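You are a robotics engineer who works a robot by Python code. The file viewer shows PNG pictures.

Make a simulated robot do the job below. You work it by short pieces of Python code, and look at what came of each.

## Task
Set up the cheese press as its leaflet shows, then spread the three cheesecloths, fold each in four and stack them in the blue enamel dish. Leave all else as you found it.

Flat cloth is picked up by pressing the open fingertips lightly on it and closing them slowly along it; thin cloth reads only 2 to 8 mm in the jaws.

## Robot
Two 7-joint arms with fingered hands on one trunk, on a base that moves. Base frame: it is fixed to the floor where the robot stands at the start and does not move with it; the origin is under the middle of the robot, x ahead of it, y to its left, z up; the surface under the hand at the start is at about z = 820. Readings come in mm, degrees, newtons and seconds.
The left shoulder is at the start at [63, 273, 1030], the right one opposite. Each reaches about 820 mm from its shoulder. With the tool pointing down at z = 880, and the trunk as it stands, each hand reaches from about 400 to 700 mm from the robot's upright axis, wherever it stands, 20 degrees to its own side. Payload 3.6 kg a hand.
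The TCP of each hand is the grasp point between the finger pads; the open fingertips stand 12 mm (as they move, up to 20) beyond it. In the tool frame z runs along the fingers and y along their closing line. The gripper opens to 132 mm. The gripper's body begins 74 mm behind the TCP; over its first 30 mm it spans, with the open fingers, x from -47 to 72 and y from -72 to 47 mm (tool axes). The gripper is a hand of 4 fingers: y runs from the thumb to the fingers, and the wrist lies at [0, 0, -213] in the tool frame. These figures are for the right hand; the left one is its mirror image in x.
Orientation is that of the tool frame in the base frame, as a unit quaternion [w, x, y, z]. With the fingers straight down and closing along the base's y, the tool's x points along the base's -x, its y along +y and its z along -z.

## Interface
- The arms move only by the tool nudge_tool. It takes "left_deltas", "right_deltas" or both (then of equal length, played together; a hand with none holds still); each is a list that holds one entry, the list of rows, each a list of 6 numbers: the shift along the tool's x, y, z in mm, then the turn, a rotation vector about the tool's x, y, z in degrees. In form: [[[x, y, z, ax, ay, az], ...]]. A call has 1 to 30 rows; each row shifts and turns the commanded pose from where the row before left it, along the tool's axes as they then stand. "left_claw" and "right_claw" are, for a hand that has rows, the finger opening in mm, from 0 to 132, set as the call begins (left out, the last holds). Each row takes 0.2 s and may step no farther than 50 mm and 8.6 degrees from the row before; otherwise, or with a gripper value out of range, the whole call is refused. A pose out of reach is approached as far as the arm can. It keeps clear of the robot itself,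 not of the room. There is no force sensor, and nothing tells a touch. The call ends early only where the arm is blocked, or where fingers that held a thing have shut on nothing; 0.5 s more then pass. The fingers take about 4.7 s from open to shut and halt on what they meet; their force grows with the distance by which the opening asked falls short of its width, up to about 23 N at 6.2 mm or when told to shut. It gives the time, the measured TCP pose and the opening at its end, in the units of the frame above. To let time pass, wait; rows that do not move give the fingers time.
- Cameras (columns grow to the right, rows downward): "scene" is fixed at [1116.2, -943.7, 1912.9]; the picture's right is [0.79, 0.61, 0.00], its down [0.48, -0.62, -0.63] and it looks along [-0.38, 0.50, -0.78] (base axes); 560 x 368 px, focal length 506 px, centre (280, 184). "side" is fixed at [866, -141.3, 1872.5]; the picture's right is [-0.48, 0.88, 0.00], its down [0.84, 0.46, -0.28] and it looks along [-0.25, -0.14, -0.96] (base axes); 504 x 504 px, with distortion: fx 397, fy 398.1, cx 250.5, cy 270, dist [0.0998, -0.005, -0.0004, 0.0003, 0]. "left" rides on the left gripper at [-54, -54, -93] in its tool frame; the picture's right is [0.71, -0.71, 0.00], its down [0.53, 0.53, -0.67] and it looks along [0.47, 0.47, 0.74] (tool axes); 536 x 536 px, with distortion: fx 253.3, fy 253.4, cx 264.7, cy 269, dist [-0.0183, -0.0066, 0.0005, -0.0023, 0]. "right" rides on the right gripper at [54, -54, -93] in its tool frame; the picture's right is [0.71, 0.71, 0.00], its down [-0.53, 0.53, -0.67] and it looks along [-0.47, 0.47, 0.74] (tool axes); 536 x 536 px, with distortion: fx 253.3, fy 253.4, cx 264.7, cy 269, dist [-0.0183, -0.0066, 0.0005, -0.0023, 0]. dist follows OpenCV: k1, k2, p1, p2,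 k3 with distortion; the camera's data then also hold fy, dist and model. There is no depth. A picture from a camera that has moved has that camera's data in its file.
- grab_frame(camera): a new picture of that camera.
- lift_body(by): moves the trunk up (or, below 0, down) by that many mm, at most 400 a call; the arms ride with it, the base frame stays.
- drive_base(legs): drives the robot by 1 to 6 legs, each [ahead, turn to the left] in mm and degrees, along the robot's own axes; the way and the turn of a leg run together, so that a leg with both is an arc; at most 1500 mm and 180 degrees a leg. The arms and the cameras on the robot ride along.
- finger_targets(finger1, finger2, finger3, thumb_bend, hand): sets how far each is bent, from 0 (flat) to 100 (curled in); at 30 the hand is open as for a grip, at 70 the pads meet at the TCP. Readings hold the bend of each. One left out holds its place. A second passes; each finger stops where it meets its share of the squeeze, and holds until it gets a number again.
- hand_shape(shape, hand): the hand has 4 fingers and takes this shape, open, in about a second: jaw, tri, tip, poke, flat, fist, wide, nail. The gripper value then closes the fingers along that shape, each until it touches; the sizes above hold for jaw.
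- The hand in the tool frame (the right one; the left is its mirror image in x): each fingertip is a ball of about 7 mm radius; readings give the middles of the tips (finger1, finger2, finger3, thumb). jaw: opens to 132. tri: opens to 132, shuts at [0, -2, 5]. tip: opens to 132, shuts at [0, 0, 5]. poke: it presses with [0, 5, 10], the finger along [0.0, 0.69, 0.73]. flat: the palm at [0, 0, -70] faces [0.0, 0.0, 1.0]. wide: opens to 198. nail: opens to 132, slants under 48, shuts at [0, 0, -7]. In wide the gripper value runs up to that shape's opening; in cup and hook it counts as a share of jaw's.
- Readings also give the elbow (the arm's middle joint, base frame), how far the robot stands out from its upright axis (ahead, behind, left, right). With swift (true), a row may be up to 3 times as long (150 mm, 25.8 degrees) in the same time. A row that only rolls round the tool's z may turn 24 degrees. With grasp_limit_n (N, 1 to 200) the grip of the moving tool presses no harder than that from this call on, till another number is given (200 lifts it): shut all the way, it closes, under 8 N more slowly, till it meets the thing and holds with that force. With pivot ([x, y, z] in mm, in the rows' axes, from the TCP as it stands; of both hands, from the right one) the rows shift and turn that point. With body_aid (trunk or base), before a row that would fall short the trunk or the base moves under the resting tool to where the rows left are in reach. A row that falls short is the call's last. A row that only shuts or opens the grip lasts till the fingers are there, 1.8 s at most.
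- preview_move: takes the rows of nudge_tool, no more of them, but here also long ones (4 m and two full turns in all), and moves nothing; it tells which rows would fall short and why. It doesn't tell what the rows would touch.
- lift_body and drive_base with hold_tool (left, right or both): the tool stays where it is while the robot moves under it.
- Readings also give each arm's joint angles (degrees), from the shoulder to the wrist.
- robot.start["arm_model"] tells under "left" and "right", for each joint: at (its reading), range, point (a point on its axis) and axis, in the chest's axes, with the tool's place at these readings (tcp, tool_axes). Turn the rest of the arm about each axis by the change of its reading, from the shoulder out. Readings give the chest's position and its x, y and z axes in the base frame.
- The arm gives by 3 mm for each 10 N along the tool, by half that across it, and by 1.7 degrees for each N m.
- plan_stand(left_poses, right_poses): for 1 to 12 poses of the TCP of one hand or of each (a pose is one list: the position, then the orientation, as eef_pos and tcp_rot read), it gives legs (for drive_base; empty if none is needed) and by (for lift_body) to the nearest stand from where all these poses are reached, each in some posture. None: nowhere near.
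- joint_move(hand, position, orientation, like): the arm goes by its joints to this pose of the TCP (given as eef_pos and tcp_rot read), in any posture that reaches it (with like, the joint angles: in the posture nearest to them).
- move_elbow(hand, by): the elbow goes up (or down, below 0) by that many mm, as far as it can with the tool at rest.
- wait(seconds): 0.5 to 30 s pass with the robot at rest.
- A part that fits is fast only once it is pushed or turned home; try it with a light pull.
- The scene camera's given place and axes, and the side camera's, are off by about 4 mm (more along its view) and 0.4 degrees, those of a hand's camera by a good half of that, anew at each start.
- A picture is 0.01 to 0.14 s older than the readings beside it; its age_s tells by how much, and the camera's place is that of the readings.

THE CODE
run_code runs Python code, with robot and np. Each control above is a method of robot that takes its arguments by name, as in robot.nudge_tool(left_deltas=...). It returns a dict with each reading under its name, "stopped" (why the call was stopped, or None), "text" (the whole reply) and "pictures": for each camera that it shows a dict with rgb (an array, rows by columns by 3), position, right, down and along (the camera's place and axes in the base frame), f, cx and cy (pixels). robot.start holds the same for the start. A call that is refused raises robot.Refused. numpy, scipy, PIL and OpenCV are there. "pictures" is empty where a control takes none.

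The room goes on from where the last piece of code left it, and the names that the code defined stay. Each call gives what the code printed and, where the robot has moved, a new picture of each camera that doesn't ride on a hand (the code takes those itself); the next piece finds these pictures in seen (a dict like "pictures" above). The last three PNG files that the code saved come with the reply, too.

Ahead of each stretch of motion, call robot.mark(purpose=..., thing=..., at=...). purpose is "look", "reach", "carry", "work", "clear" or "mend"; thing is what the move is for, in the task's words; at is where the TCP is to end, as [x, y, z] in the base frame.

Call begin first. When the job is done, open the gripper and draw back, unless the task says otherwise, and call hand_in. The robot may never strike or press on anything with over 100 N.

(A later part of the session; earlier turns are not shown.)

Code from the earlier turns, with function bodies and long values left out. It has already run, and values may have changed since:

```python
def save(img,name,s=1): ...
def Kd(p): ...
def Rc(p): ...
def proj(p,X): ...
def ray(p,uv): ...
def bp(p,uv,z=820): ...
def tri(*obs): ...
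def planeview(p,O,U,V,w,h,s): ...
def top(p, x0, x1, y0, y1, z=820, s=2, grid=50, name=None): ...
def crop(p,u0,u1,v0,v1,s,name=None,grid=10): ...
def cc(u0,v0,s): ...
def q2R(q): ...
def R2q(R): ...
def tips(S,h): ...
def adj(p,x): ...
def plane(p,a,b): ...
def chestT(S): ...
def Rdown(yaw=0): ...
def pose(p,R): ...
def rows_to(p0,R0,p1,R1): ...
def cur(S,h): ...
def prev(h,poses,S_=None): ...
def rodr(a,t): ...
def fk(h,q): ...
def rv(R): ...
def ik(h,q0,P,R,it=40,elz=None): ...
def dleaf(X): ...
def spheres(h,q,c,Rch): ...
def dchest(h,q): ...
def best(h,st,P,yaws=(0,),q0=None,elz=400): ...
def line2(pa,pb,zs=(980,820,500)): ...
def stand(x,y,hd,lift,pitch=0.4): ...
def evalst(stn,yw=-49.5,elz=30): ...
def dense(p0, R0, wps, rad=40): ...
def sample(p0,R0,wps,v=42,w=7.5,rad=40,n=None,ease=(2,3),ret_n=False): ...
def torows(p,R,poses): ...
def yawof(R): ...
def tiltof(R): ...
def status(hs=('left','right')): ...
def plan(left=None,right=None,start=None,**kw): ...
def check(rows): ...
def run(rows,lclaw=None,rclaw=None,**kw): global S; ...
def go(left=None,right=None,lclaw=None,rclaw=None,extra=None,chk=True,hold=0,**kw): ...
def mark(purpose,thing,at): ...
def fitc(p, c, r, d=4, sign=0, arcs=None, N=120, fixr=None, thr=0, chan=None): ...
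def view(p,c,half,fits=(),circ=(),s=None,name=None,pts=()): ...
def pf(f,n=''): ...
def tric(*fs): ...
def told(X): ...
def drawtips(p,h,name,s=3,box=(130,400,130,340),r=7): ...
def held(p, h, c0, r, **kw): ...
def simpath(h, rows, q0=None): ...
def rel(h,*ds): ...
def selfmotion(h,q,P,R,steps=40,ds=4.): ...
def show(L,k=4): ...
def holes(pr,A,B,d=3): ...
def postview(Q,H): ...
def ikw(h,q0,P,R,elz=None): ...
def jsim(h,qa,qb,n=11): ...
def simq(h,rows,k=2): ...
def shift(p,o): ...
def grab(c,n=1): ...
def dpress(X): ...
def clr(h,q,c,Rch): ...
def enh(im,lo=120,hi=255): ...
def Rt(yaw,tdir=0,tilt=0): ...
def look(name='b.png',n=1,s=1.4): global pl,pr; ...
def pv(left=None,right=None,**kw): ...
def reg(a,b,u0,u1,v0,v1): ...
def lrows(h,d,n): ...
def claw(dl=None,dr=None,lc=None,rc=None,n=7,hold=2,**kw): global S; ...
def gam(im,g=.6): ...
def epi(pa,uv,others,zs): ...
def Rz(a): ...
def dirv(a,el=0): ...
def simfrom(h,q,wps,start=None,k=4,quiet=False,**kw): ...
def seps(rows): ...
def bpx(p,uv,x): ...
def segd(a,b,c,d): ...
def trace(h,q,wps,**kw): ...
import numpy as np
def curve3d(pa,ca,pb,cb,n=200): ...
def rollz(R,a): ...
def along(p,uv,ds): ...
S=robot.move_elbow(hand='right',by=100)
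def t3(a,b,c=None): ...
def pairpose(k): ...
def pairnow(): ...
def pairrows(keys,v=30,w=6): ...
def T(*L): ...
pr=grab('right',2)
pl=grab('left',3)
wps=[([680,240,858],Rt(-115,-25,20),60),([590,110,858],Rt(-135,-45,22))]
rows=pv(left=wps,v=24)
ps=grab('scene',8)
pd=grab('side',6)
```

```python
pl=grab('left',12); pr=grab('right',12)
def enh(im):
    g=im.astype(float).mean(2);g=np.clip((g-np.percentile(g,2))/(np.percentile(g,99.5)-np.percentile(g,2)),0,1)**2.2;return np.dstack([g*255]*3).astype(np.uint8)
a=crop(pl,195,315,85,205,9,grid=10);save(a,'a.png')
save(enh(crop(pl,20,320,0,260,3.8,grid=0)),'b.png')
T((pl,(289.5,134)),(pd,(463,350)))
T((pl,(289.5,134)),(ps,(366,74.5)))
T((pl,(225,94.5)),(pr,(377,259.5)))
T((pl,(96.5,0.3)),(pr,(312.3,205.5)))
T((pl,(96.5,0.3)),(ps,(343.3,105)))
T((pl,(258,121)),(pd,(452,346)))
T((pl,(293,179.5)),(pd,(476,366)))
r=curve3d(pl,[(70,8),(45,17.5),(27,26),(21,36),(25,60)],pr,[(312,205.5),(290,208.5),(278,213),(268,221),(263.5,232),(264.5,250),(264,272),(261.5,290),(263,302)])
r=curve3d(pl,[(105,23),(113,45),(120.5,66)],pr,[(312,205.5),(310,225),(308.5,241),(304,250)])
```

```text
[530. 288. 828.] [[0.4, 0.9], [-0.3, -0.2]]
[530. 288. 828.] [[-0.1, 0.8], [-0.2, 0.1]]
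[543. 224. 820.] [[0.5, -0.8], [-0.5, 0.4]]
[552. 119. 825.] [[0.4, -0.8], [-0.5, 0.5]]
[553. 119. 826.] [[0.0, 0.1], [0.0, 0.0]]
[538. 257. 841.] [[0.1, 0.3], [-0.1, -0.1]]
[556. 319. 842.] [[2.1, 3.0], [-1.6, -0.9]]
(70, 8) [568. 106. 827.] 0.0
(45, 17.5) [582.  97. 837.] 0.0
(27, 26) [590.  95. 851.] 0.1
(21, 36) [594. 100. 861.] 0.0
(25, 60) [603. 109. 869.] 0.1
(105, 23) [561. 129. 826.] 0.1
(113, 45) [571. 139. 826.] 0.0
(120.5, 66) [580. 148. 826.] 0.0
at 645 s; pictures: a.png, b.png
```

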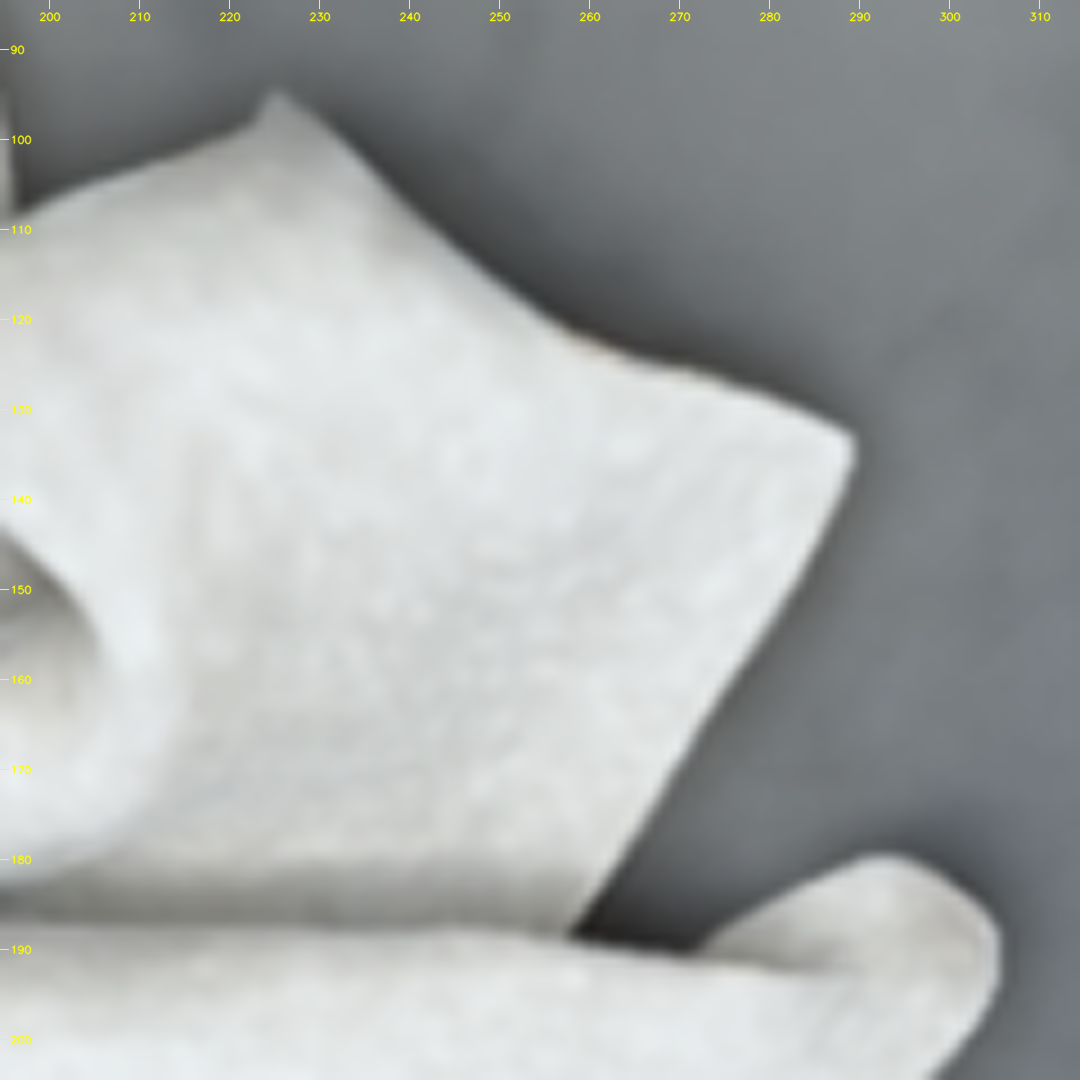

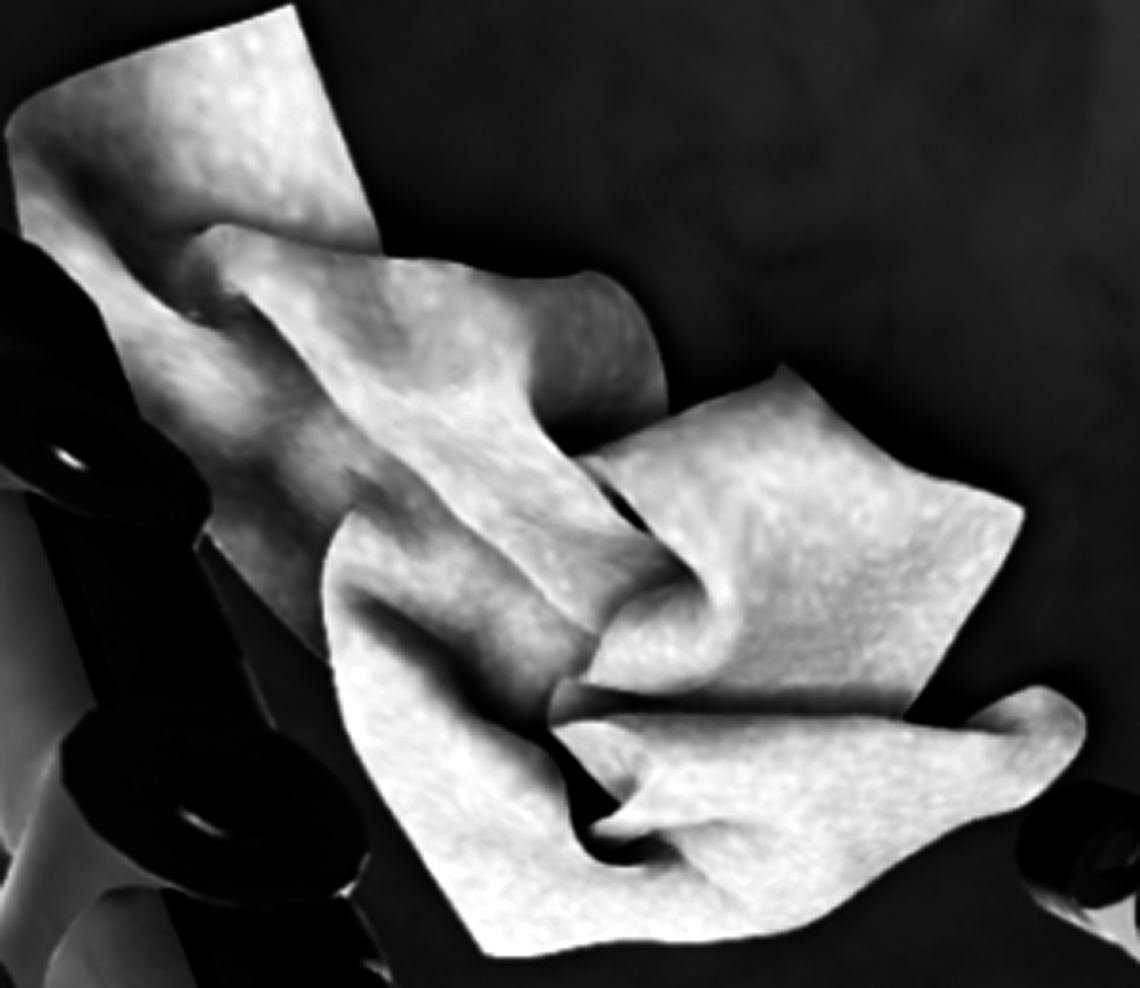

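```python
Lw=[([546,268,915],Rdown(-10),20),([543,262,885],Rdown(5))]
Rw=[([564,112,890],Rdown(5),15),([565,120,862],Rdown(5))]
rows=pv(left=Lw,right=Rw,v=30)
print(check(rows))
mark('reach','white cheesecloth corners',[543,262,885])
run(rows,lclaw=30,rclaw=0);status()
look(n=3)
im=np.hstack([top(pl,490,630,200,340,z=828,s=5,grid=20),top(pr,500,640,60,200,z=825,s=5,grid=20)]);save(im,'c.png')
```

```text
16 every row is in reach
(True, 'every row is in reach')
left [543.3 262.2 884.4] yaw 5.2 tilt [-0.   0.3] open 30.7 q [ 104   18 -120   78  -60   49  -13] elb [ 448  469 1277] leafclr 140
right [565.1 119.6 861.5] yaw 4.8 tilt [ 0.2 -0.2] open 0.0 q [  95   24 -115   71  112  -53  -46] elb [ 386  -41 1239] leafclr 114
t 648.5 base [71.0, 286.3, -7.8] chest [74.7, 283.1, 1203.7] stopped None
at 649 s; pictures: scene, side, b.png, c.png
```

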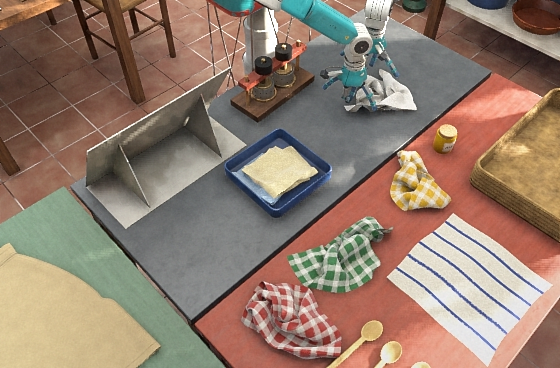

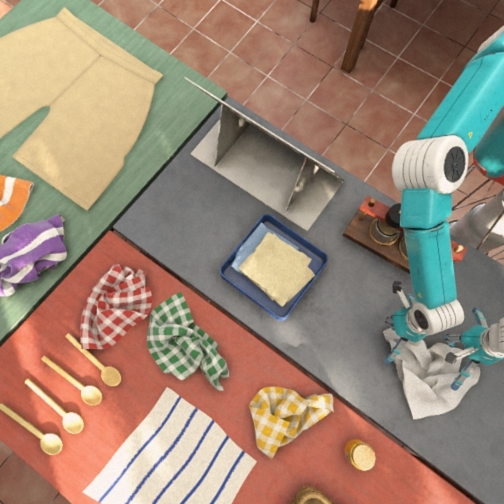

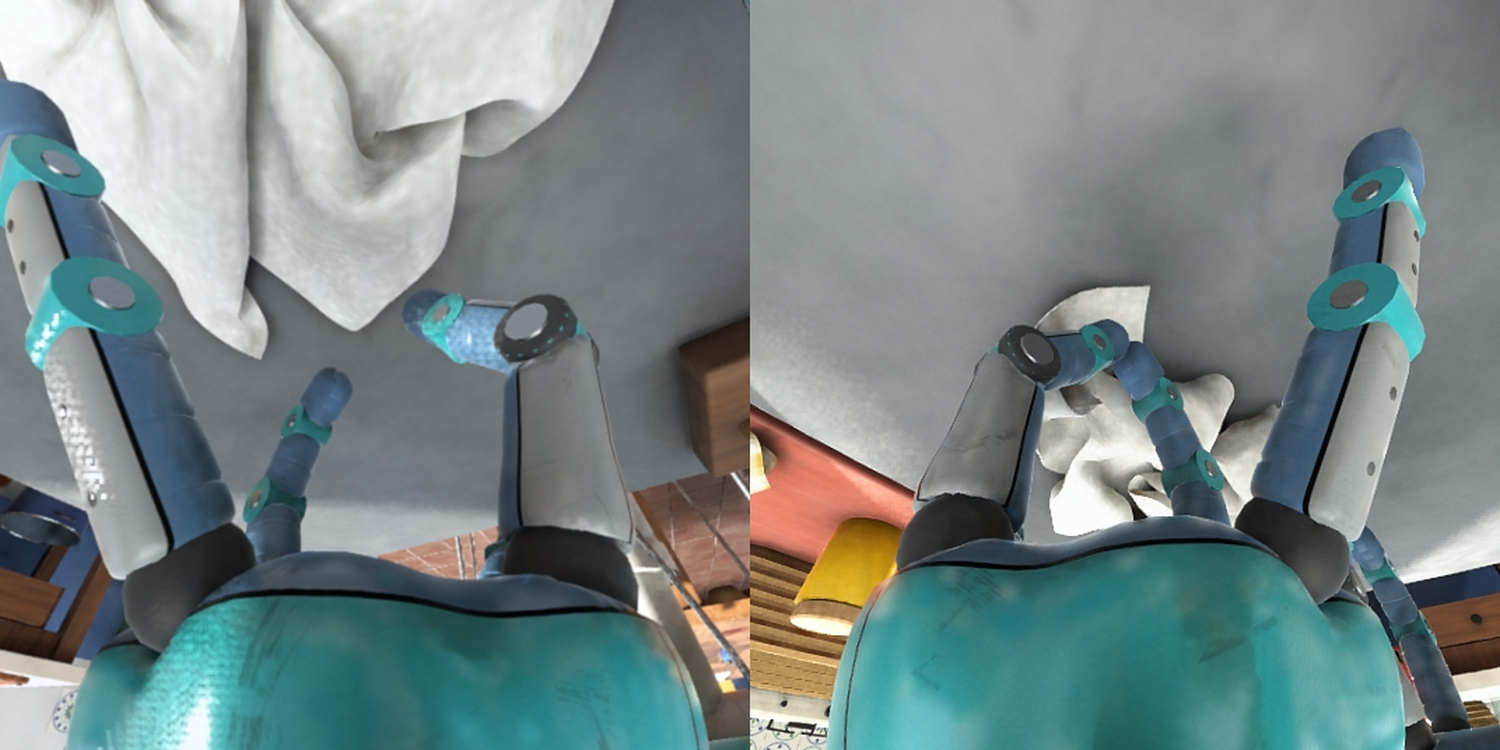

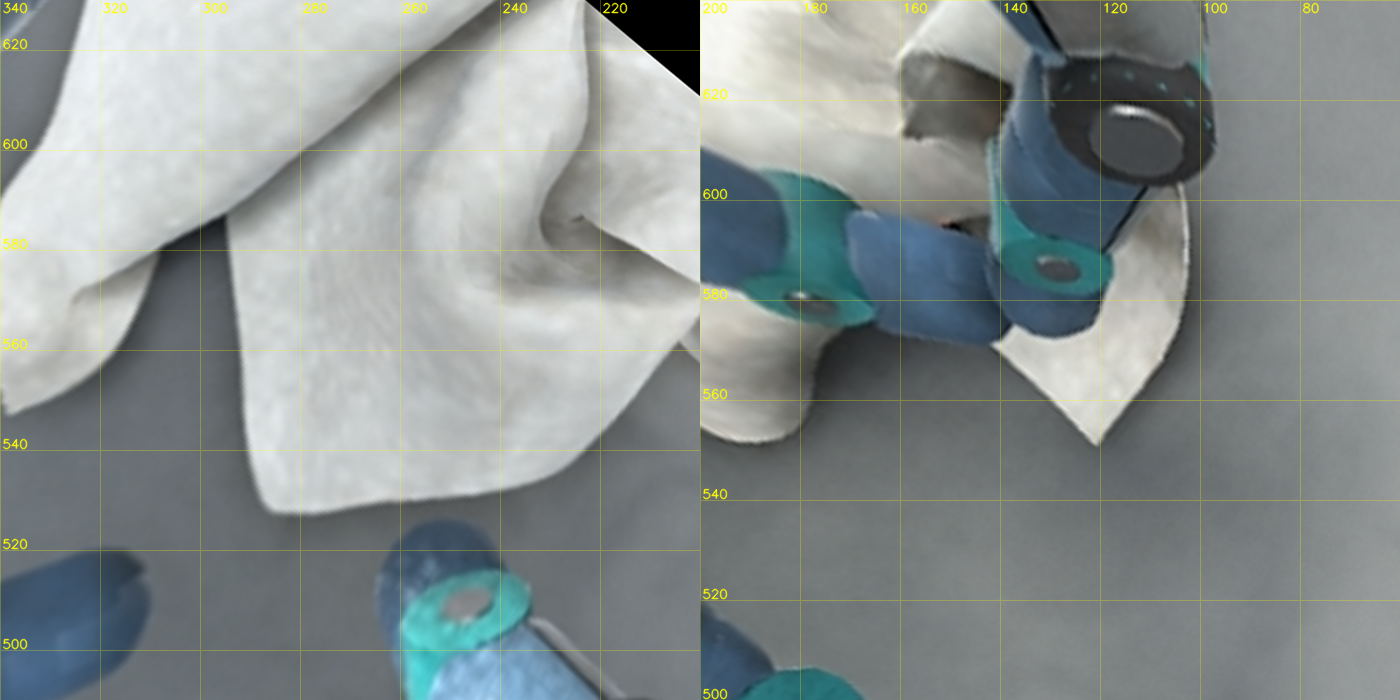

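```python
pl2=pl; pl=grab('left',16)
crop(pl,130,345,70,270,5.5,'a.png',grid=10)
def enh2(im,lo=120,hi=235):
    g=im.astype(float).mean(2);g=np.clip((g-lo)/(hi-lo),0,1);return np.dstack([g*255]*3).astype(np.uint8)
save(enh2(crop(pl,60,450,0,270,3.4,grid=0)),'b.png')
pr=grab('right',12)
crop(pr,190,400,190,390,5.5,'c.png',grid=10)
```

```text
at 649 s; pictures: a.png, b.png, c.png
```

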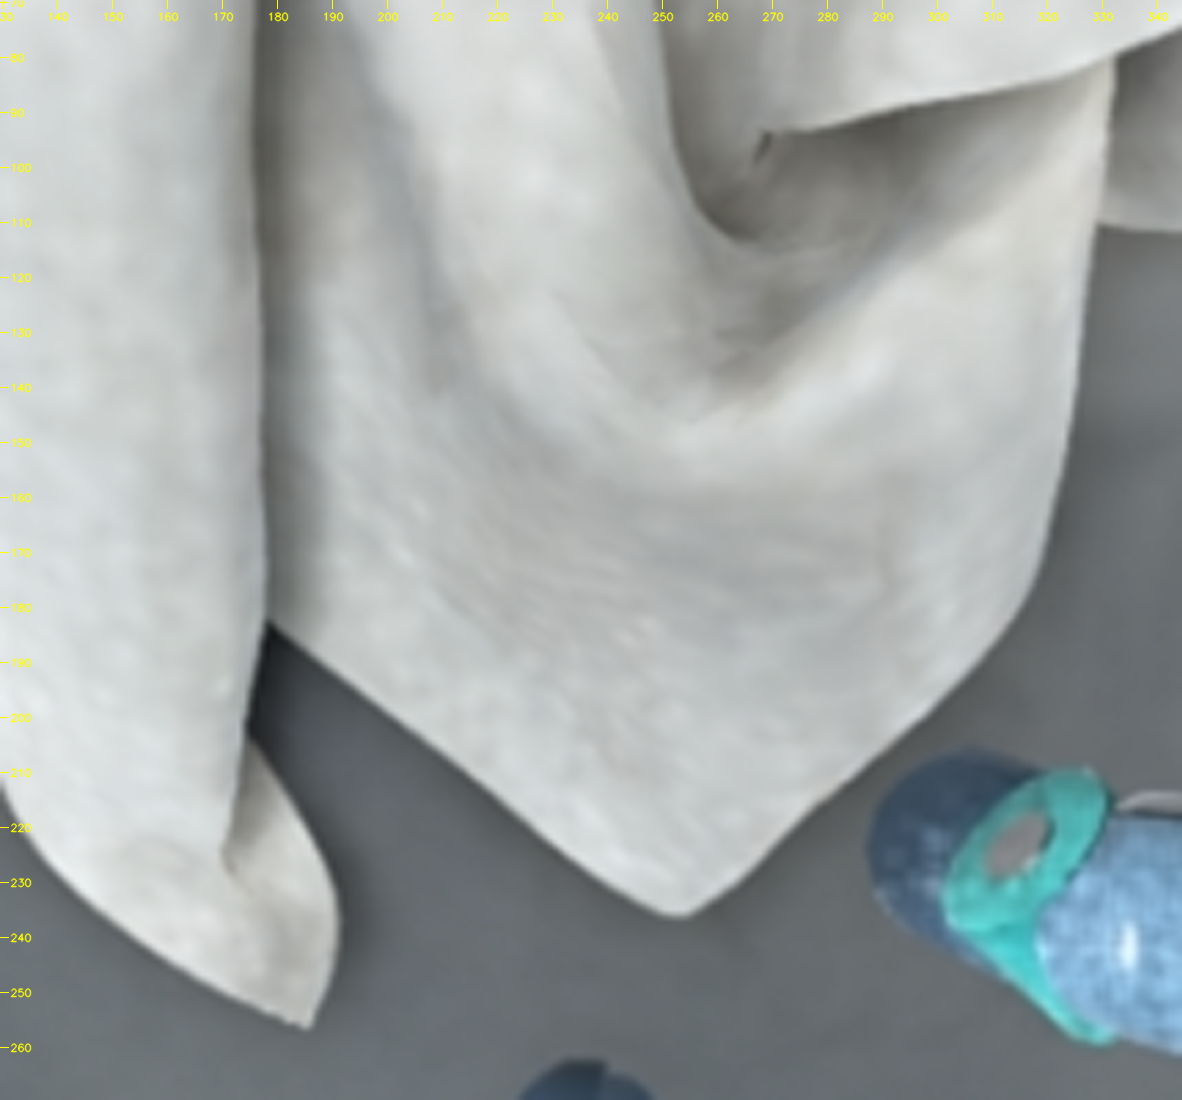

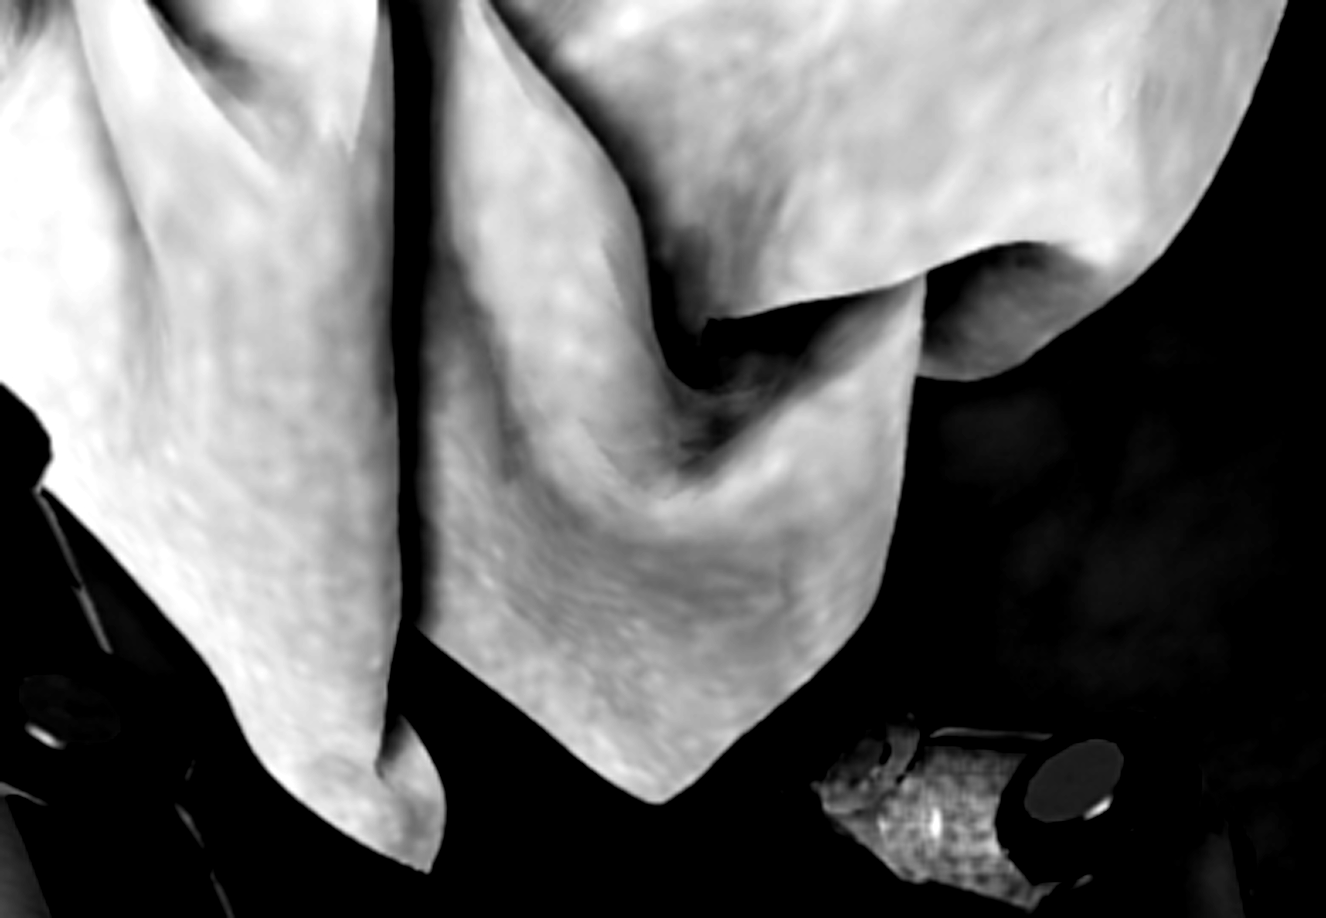

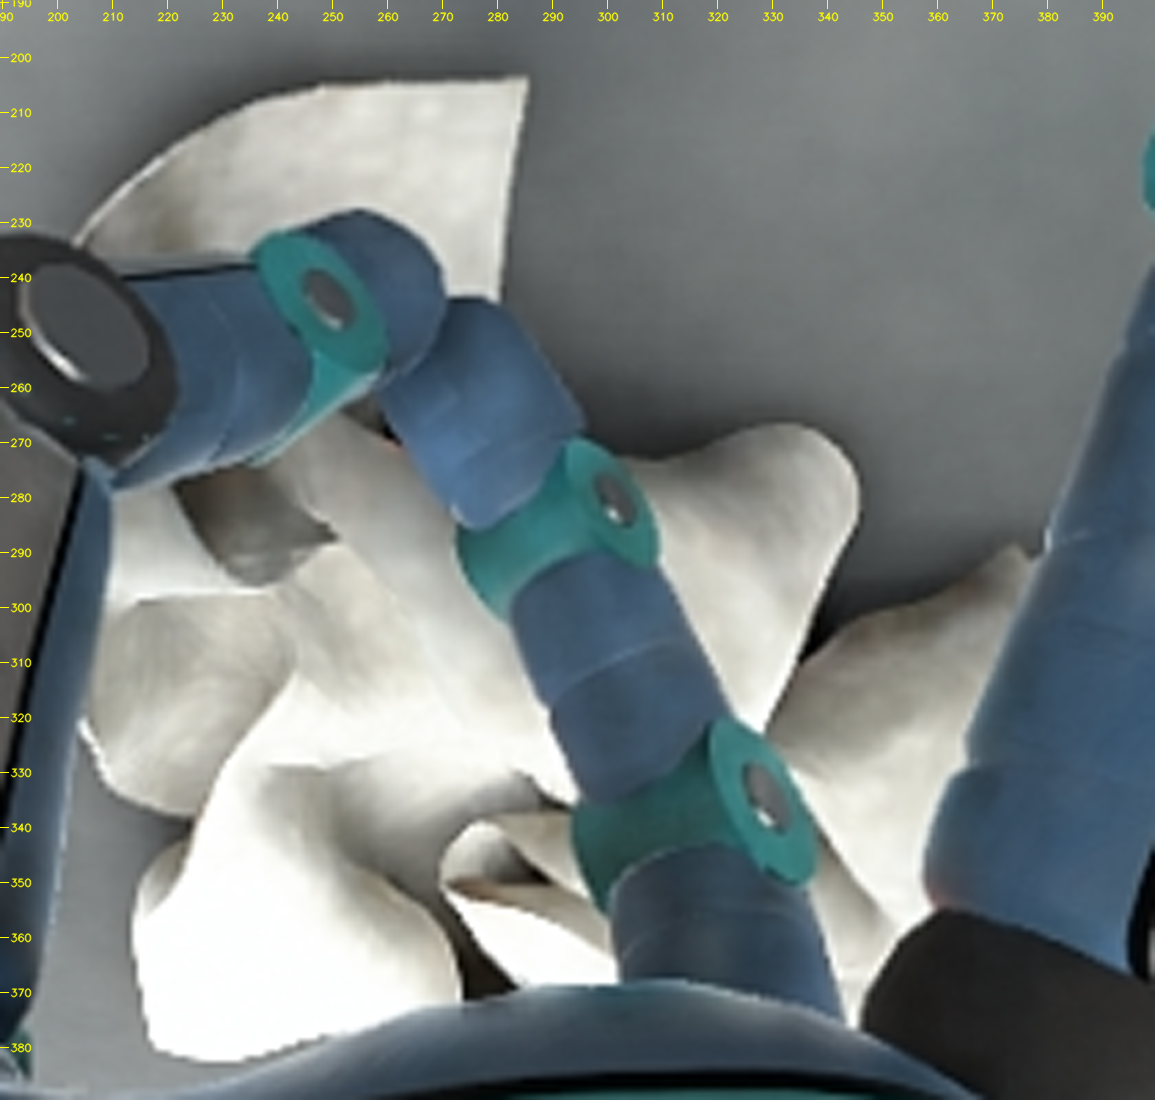

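```python
r=curve3d(pl,[(252,236.5),(240,231),(220,216.5),(200,200.5),(180,184)],pl2,[(289.5,134),(287,143),(280,154),(272,166),(265,176),(258,188)])
print()
r=curve3d(pl,[(262,231.5),(275,218),(290,205),(305,192),(317,175)],pl2,[(289.5,134),(280,129.5),(268,125),(258,121),(245,112),(234,102),(225,94.5)])
T((pl,(186,256.5)),(ps,(378.5,68.5)))
T((pl,(186,256.5)),(pd,(478.5,366.5)))
T((pl,(186,256.5)),(pl2,(303,184)))
ps=grab('scene',12);pd=grab('side',12)
save(np.hstack([crop(ps,360,400,55,95,17),crop(pd,450,490,350,390,17)]),'a.png')
```

```text
(252, 236.5) [603. 213. 978.] 28929.6
(240, 231) [602. 213. 978.] 28917.2
(220, 216.5) [602. 213. 978.] 28892.8
(200, 200.5) [603. 213. 978.] 28867.3
(180, 184) [602. 213. 978.] 28841.5

(262, 231.5) [603. 213. 978.] 28859.5
(275, 218) [602. 213. 978.] 28859.1
(290, 205) [603. 213. 978.] 28860.6
(305, 192) [603. 213. 978.] 28862.1
(317, 175) [603. 213. 978.] 28858.7
[550. 333. 834.] [[-1.1, -0.4], [-0.2, -0.0]]
[552. 329. 838.] [[-1.6, -1.2], [0.2, -0.6]]
[602. 213. 978.] [[-10186.0, -10256.5], [-10303.0, -10184.0]]
at 649 s; pictures: a.png
```

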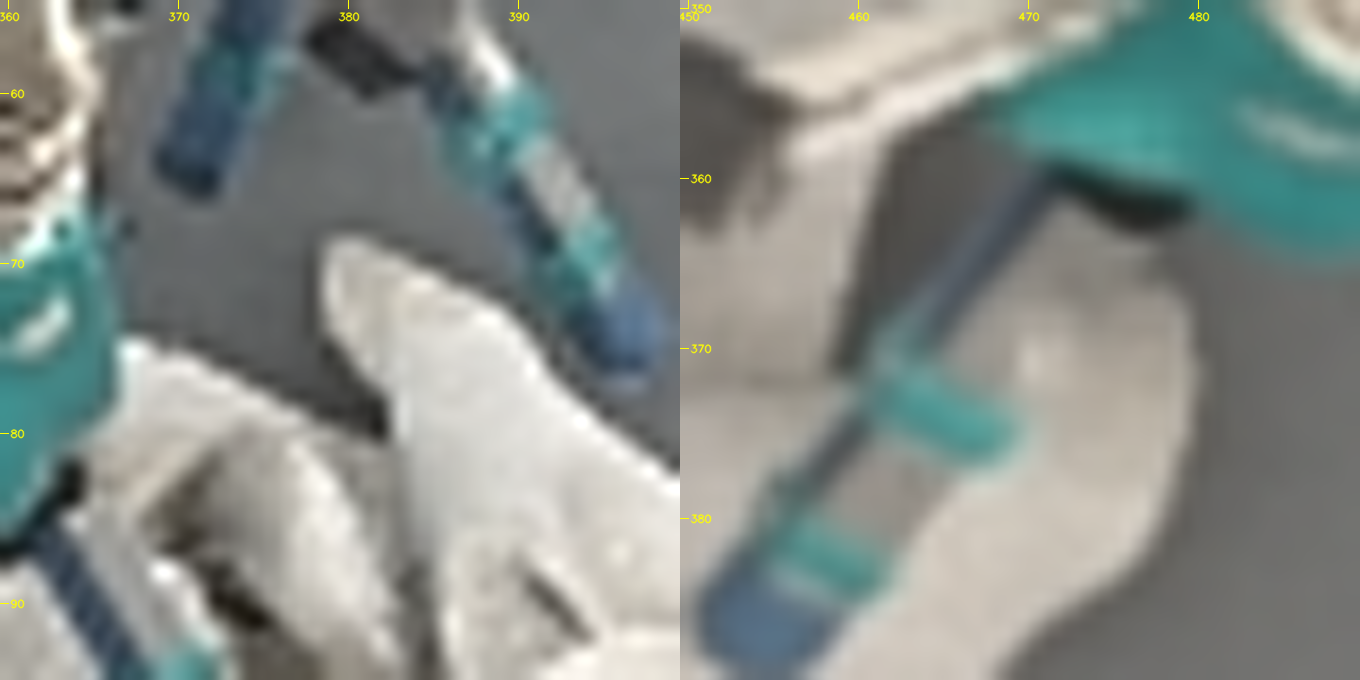

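```python
mark('reach','white cheesecloth corners',[542,260,832])
go(left=[([542,260,832],Rdown(5))],right=[([565,121,832.5],Rdown(5))],v=16)
claw(dl=[0,0,0],lc=0,n=1,hold=0)
look(n=2)
```

```text
left [541.8 259.6 835.1] yaw 5.0 tilt [ 0.4 -0.2] open 31.2 q [  99   14 -122   73  -63   46  -12] elb [ 449  459 1240] leafclr 137
right [565.3 120.2 832.9] yaw 5.2 tilt [ 0.1 -0.2] open 0.0 q [  92   21 -115   67  111  -52  -47] elb [ 387  -36 1215] leafclr 115
t 650.2 base [71.0, 286.3, -7.8] chest [74.1, 283.0, 1203.8] stopped None
left [542.3 259.1 835.1] yaw 5.0 tilt [ 0.3 -0.1] open 0.0 q [  99   14 -122   73  -63   46  -12] elb [ 449  459 1239] leafclr 138
t 652.3 base [71.0, 286.3, -7.8] chest [74.1, 283.0, 1203.8] stopped None
at 653 s; pictures: scene, side, b.png
```

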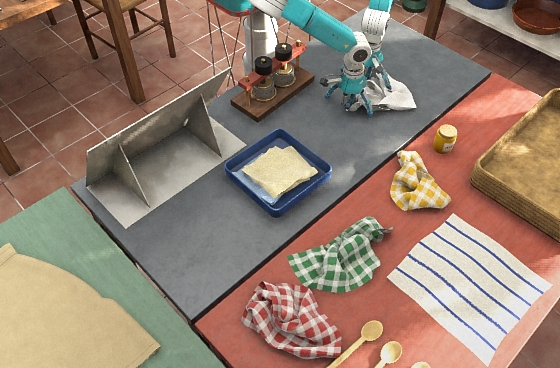

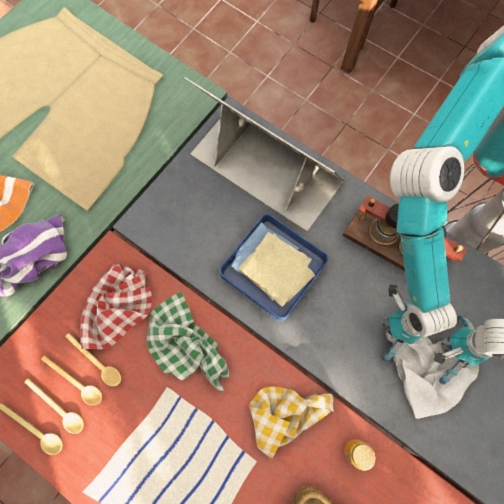

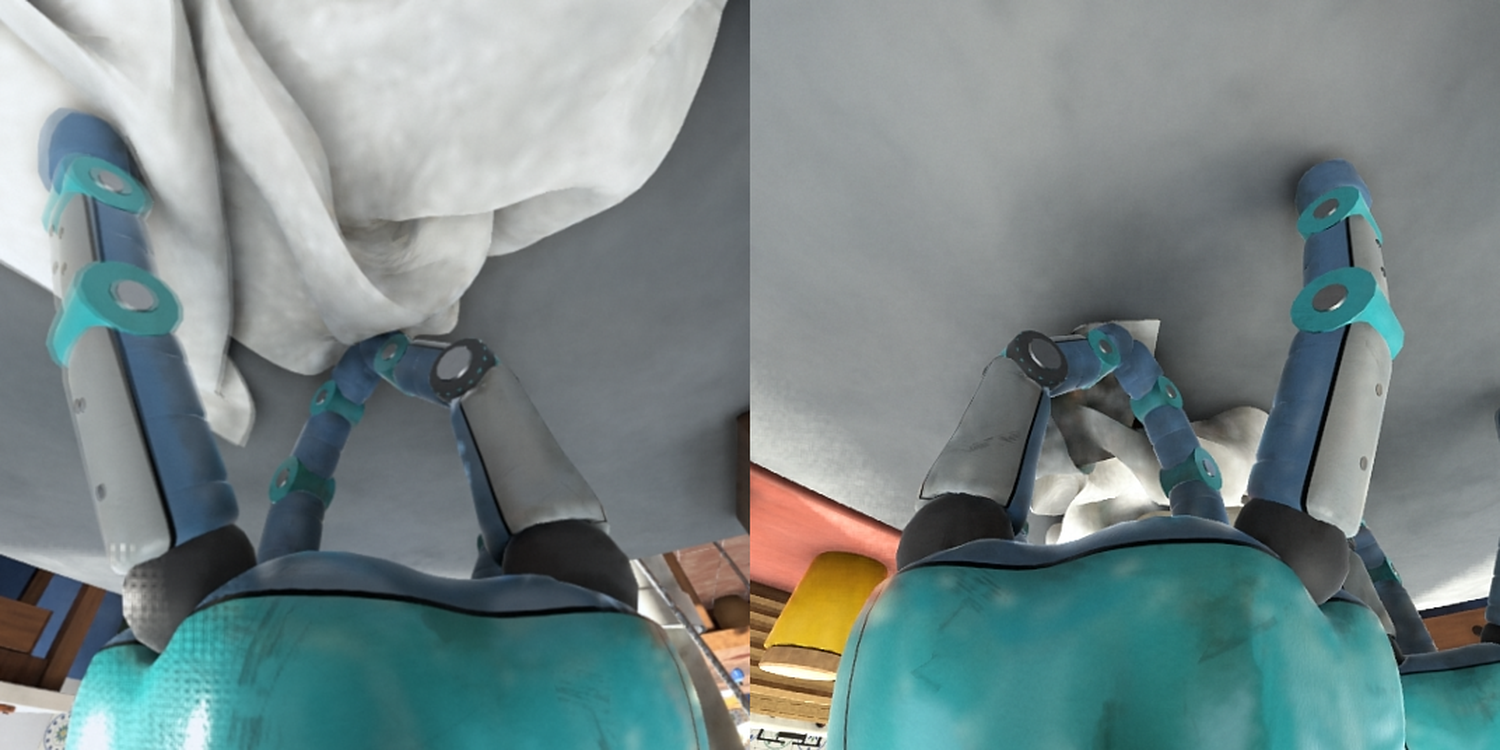

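```python
mark('work','white cheesecloth, spreading',[540,288,855])
go(left=[([541,264,852],Rdown(5),6),([540,288,856],Rdown(5))],v=14)
look(n=2)
crop(pl,130,400,120,350,4,'a.png')
```

```text
left [539.8 288.8 853.6] yaw 4.7 tilt [ 0.  -0.2] open 0.2 q [ 102   20 -123   81  -64   44  -12] elb [ 454  485 1265] leafclr 152
t 654.4 base [71.0, 286.3, -7.8] chest [74.6, 282.9, 1203.8] stopped None
at 654 s; pictures: scene, side, b.png, a.png
```

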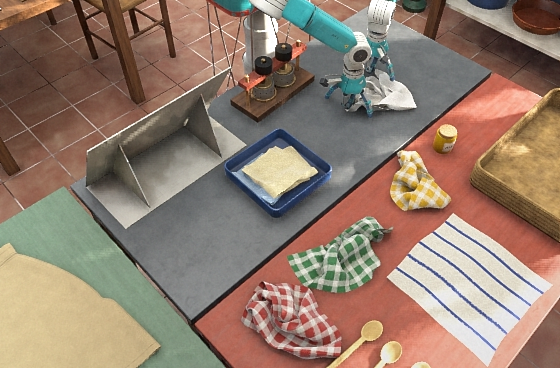

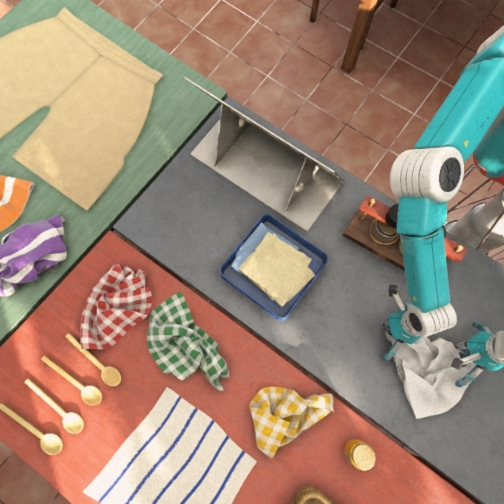

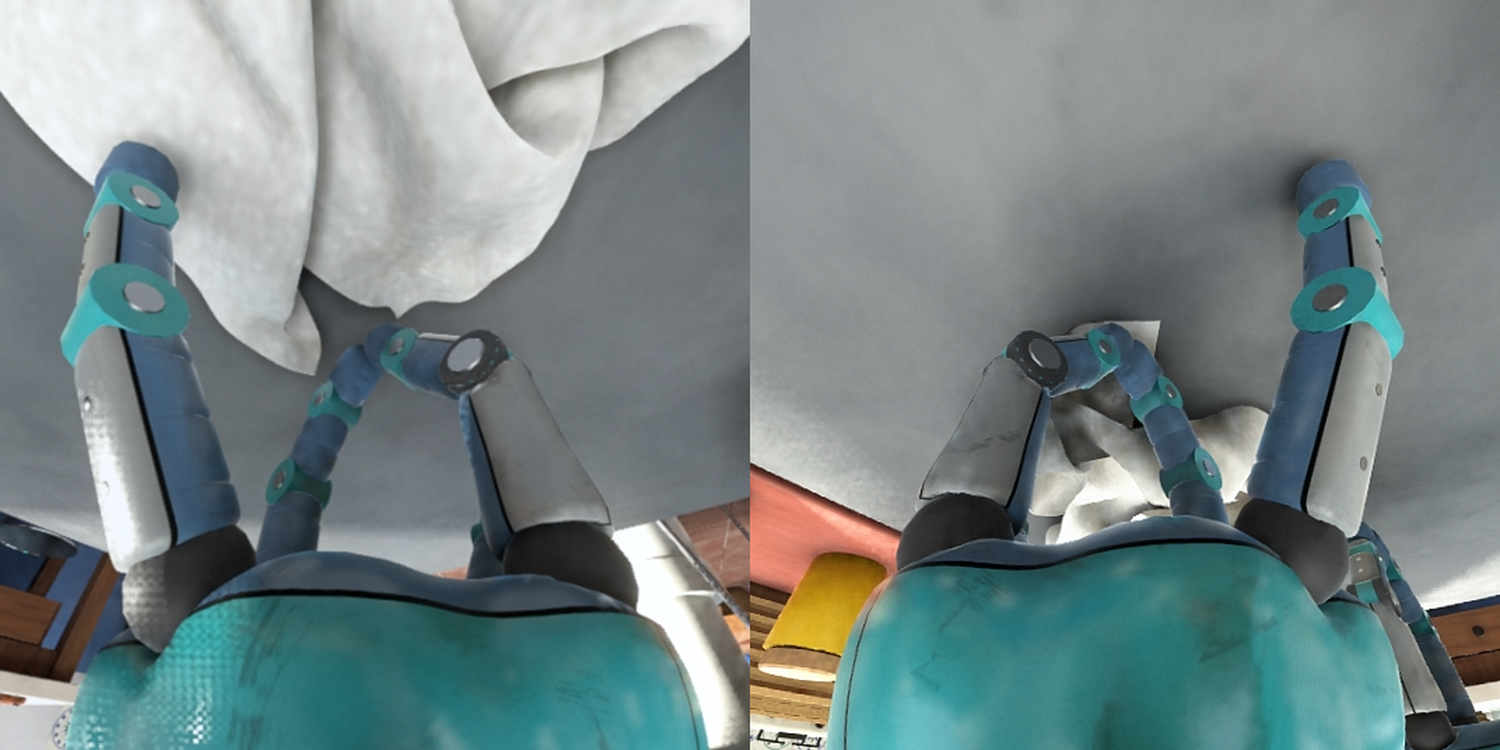

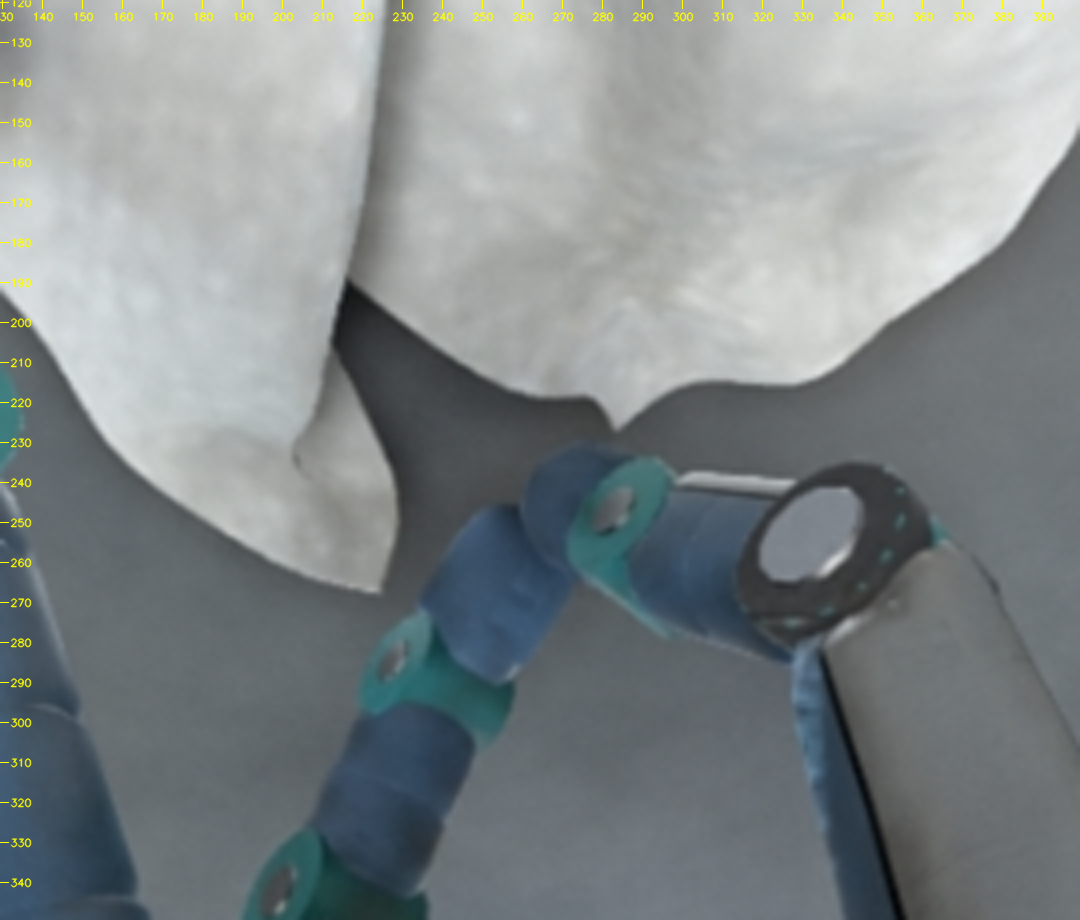

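```python
plA=pl; pl=grab('left',8); ps=grab('scene',10); pd=grab('side',10)
top(pl,510,650,240,380,z=838,s=7,grid=10,name='a.png')
save(np.hstack([crop(ps,360,400,55,95,17),crop(pd,450,490,350,390,17)]),'b.png')
```

```text
at 654 s; pictures: a.png, b.png
```

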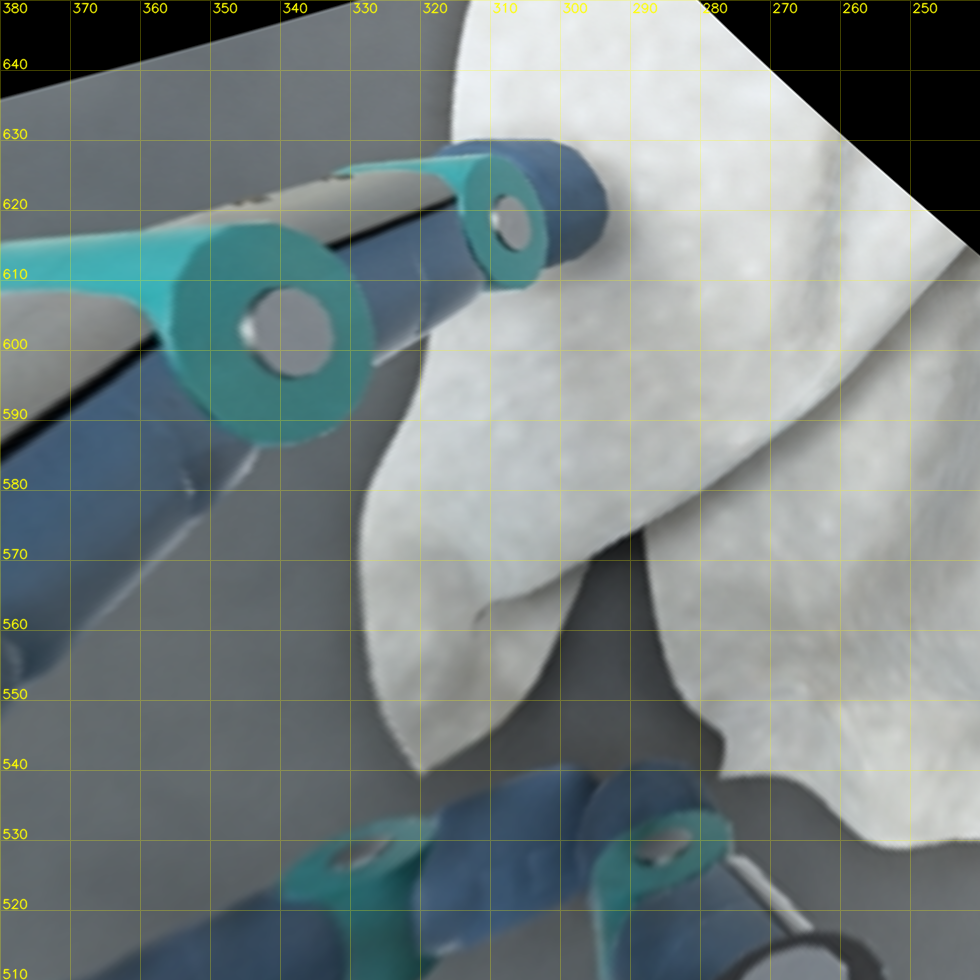

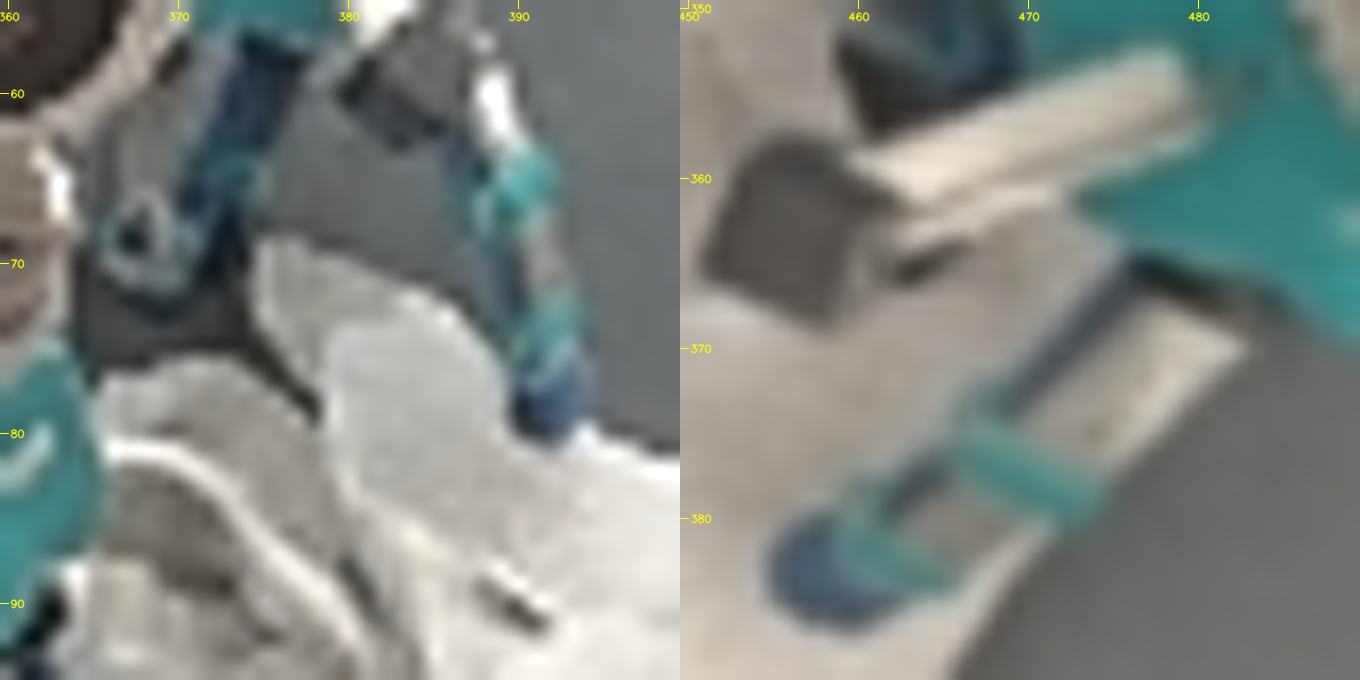

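```python
mark('mend','white cheesecloth corner',[566,315,834])
go(left=[([552,304,885],Rdown(-15),10),([566,315,880],Rdown(-25),8)],lclaw=35,v=12)
pl1=grab('left',2)
go(left=[([566,315,834],Rdown(-25))],v=16)
pl2=grab('left',2)
claw(dl=[0,0,0],lc=0,n=1,hold=0)
pl=grab('left',1)
save(np.hstack([crop(p,150,400,120,370,2) for p in (pl1,pl2,pl)]),'b.png')
```

```text
left [566.3 314.8 879.8] yaw -25.0 tilt [-0.4 -0. ] open 36.0 q [ 100   26 -117   80  -67   51  -46] elb [ 460  522 1267] leafclr 189
t 656.3 base [71.0, 286.3, -7.8] chest [74.8, 283.1, 1203.5] stopped None
left [565.7 315.3 834.7] yaw -24.8 tilt [0.1 0.3] open 36.0 q [  96   22 -120   76  -68   48  -46] elb [ 461  509 1237] leafclr 187
t 658.0 base [71.0, 286.3, -7.8] chest [74.7, 283.1, 1203.0] stopped None
left [565.8 315.1 837.3] yaw -24.8 tilt [0.2 0.3] open 0.0 q [  96   23 -120   76  -68   48  -46] elb [ 460  509 1239] leafclr 188
t 660.3 base [71.0, 286.3, -7.8] chest [74.3, 283.1, 1203.1] stopped None
at 660 s; pictures: scene, side, b.png
```

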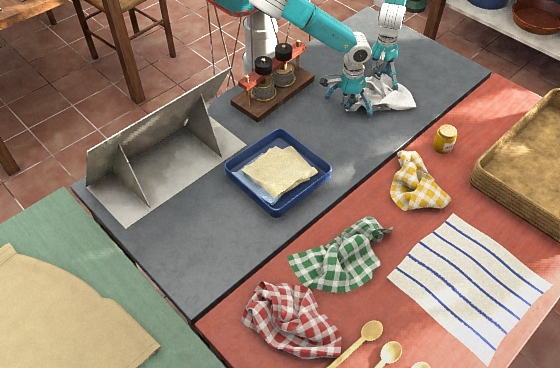

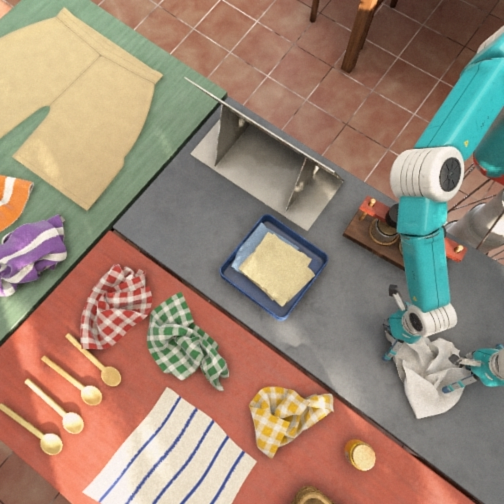

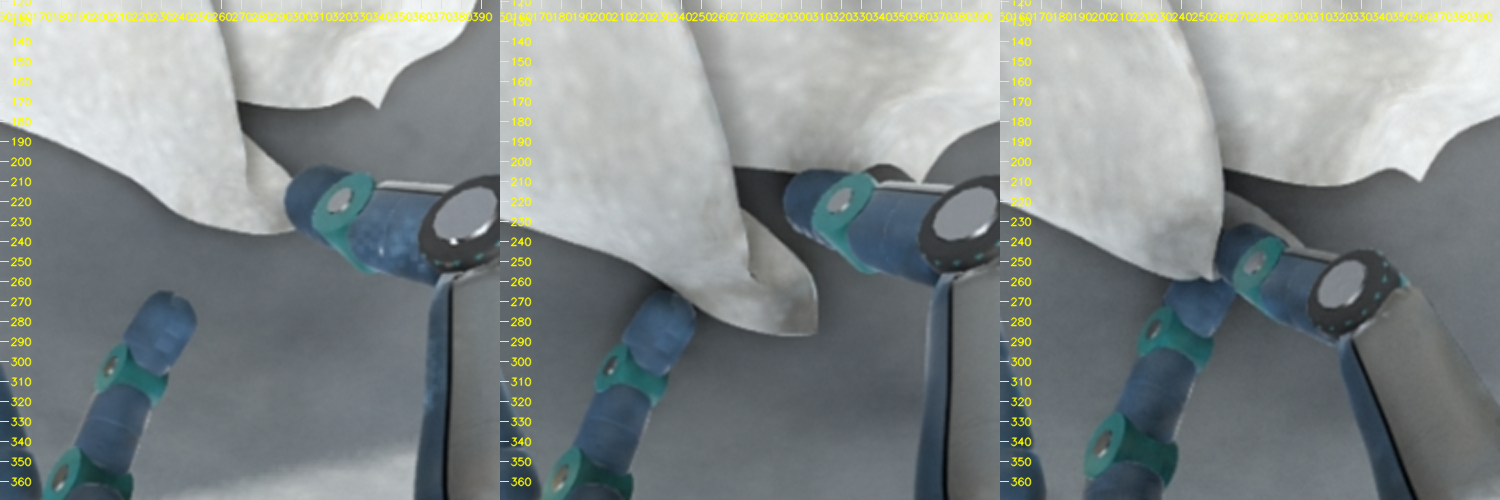

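```python
mark('work','white cheesecloth, spreading',[555,355,862])
go(left=[([564,320,856],Rdown(-22),6),([555,355,862],Rdown(-15))],v=14)
look(n=2); ps=grab('scene',8); pd=grab('side',8)
top(ps,460,780,60,440,z=828,s=2.6,name='a.png')
top(pd,460,780,60,440,z=828,s=2.6,name='c.png')
```

```text
left [555.  355.6 859.1] yaw -15.2 tilt [-0.2 -0.4] open 0.0 q [ 100   31 -123   88  -69   44  -34] elb [ 460  545 1273] leafclr 207
t 662.1 base [71.0, 286.3, -7.8] chest [74.9, 282.9, 1203.2] stopped None
at 662 s; pictures: scene, side, b.png, a.png, c.png
```

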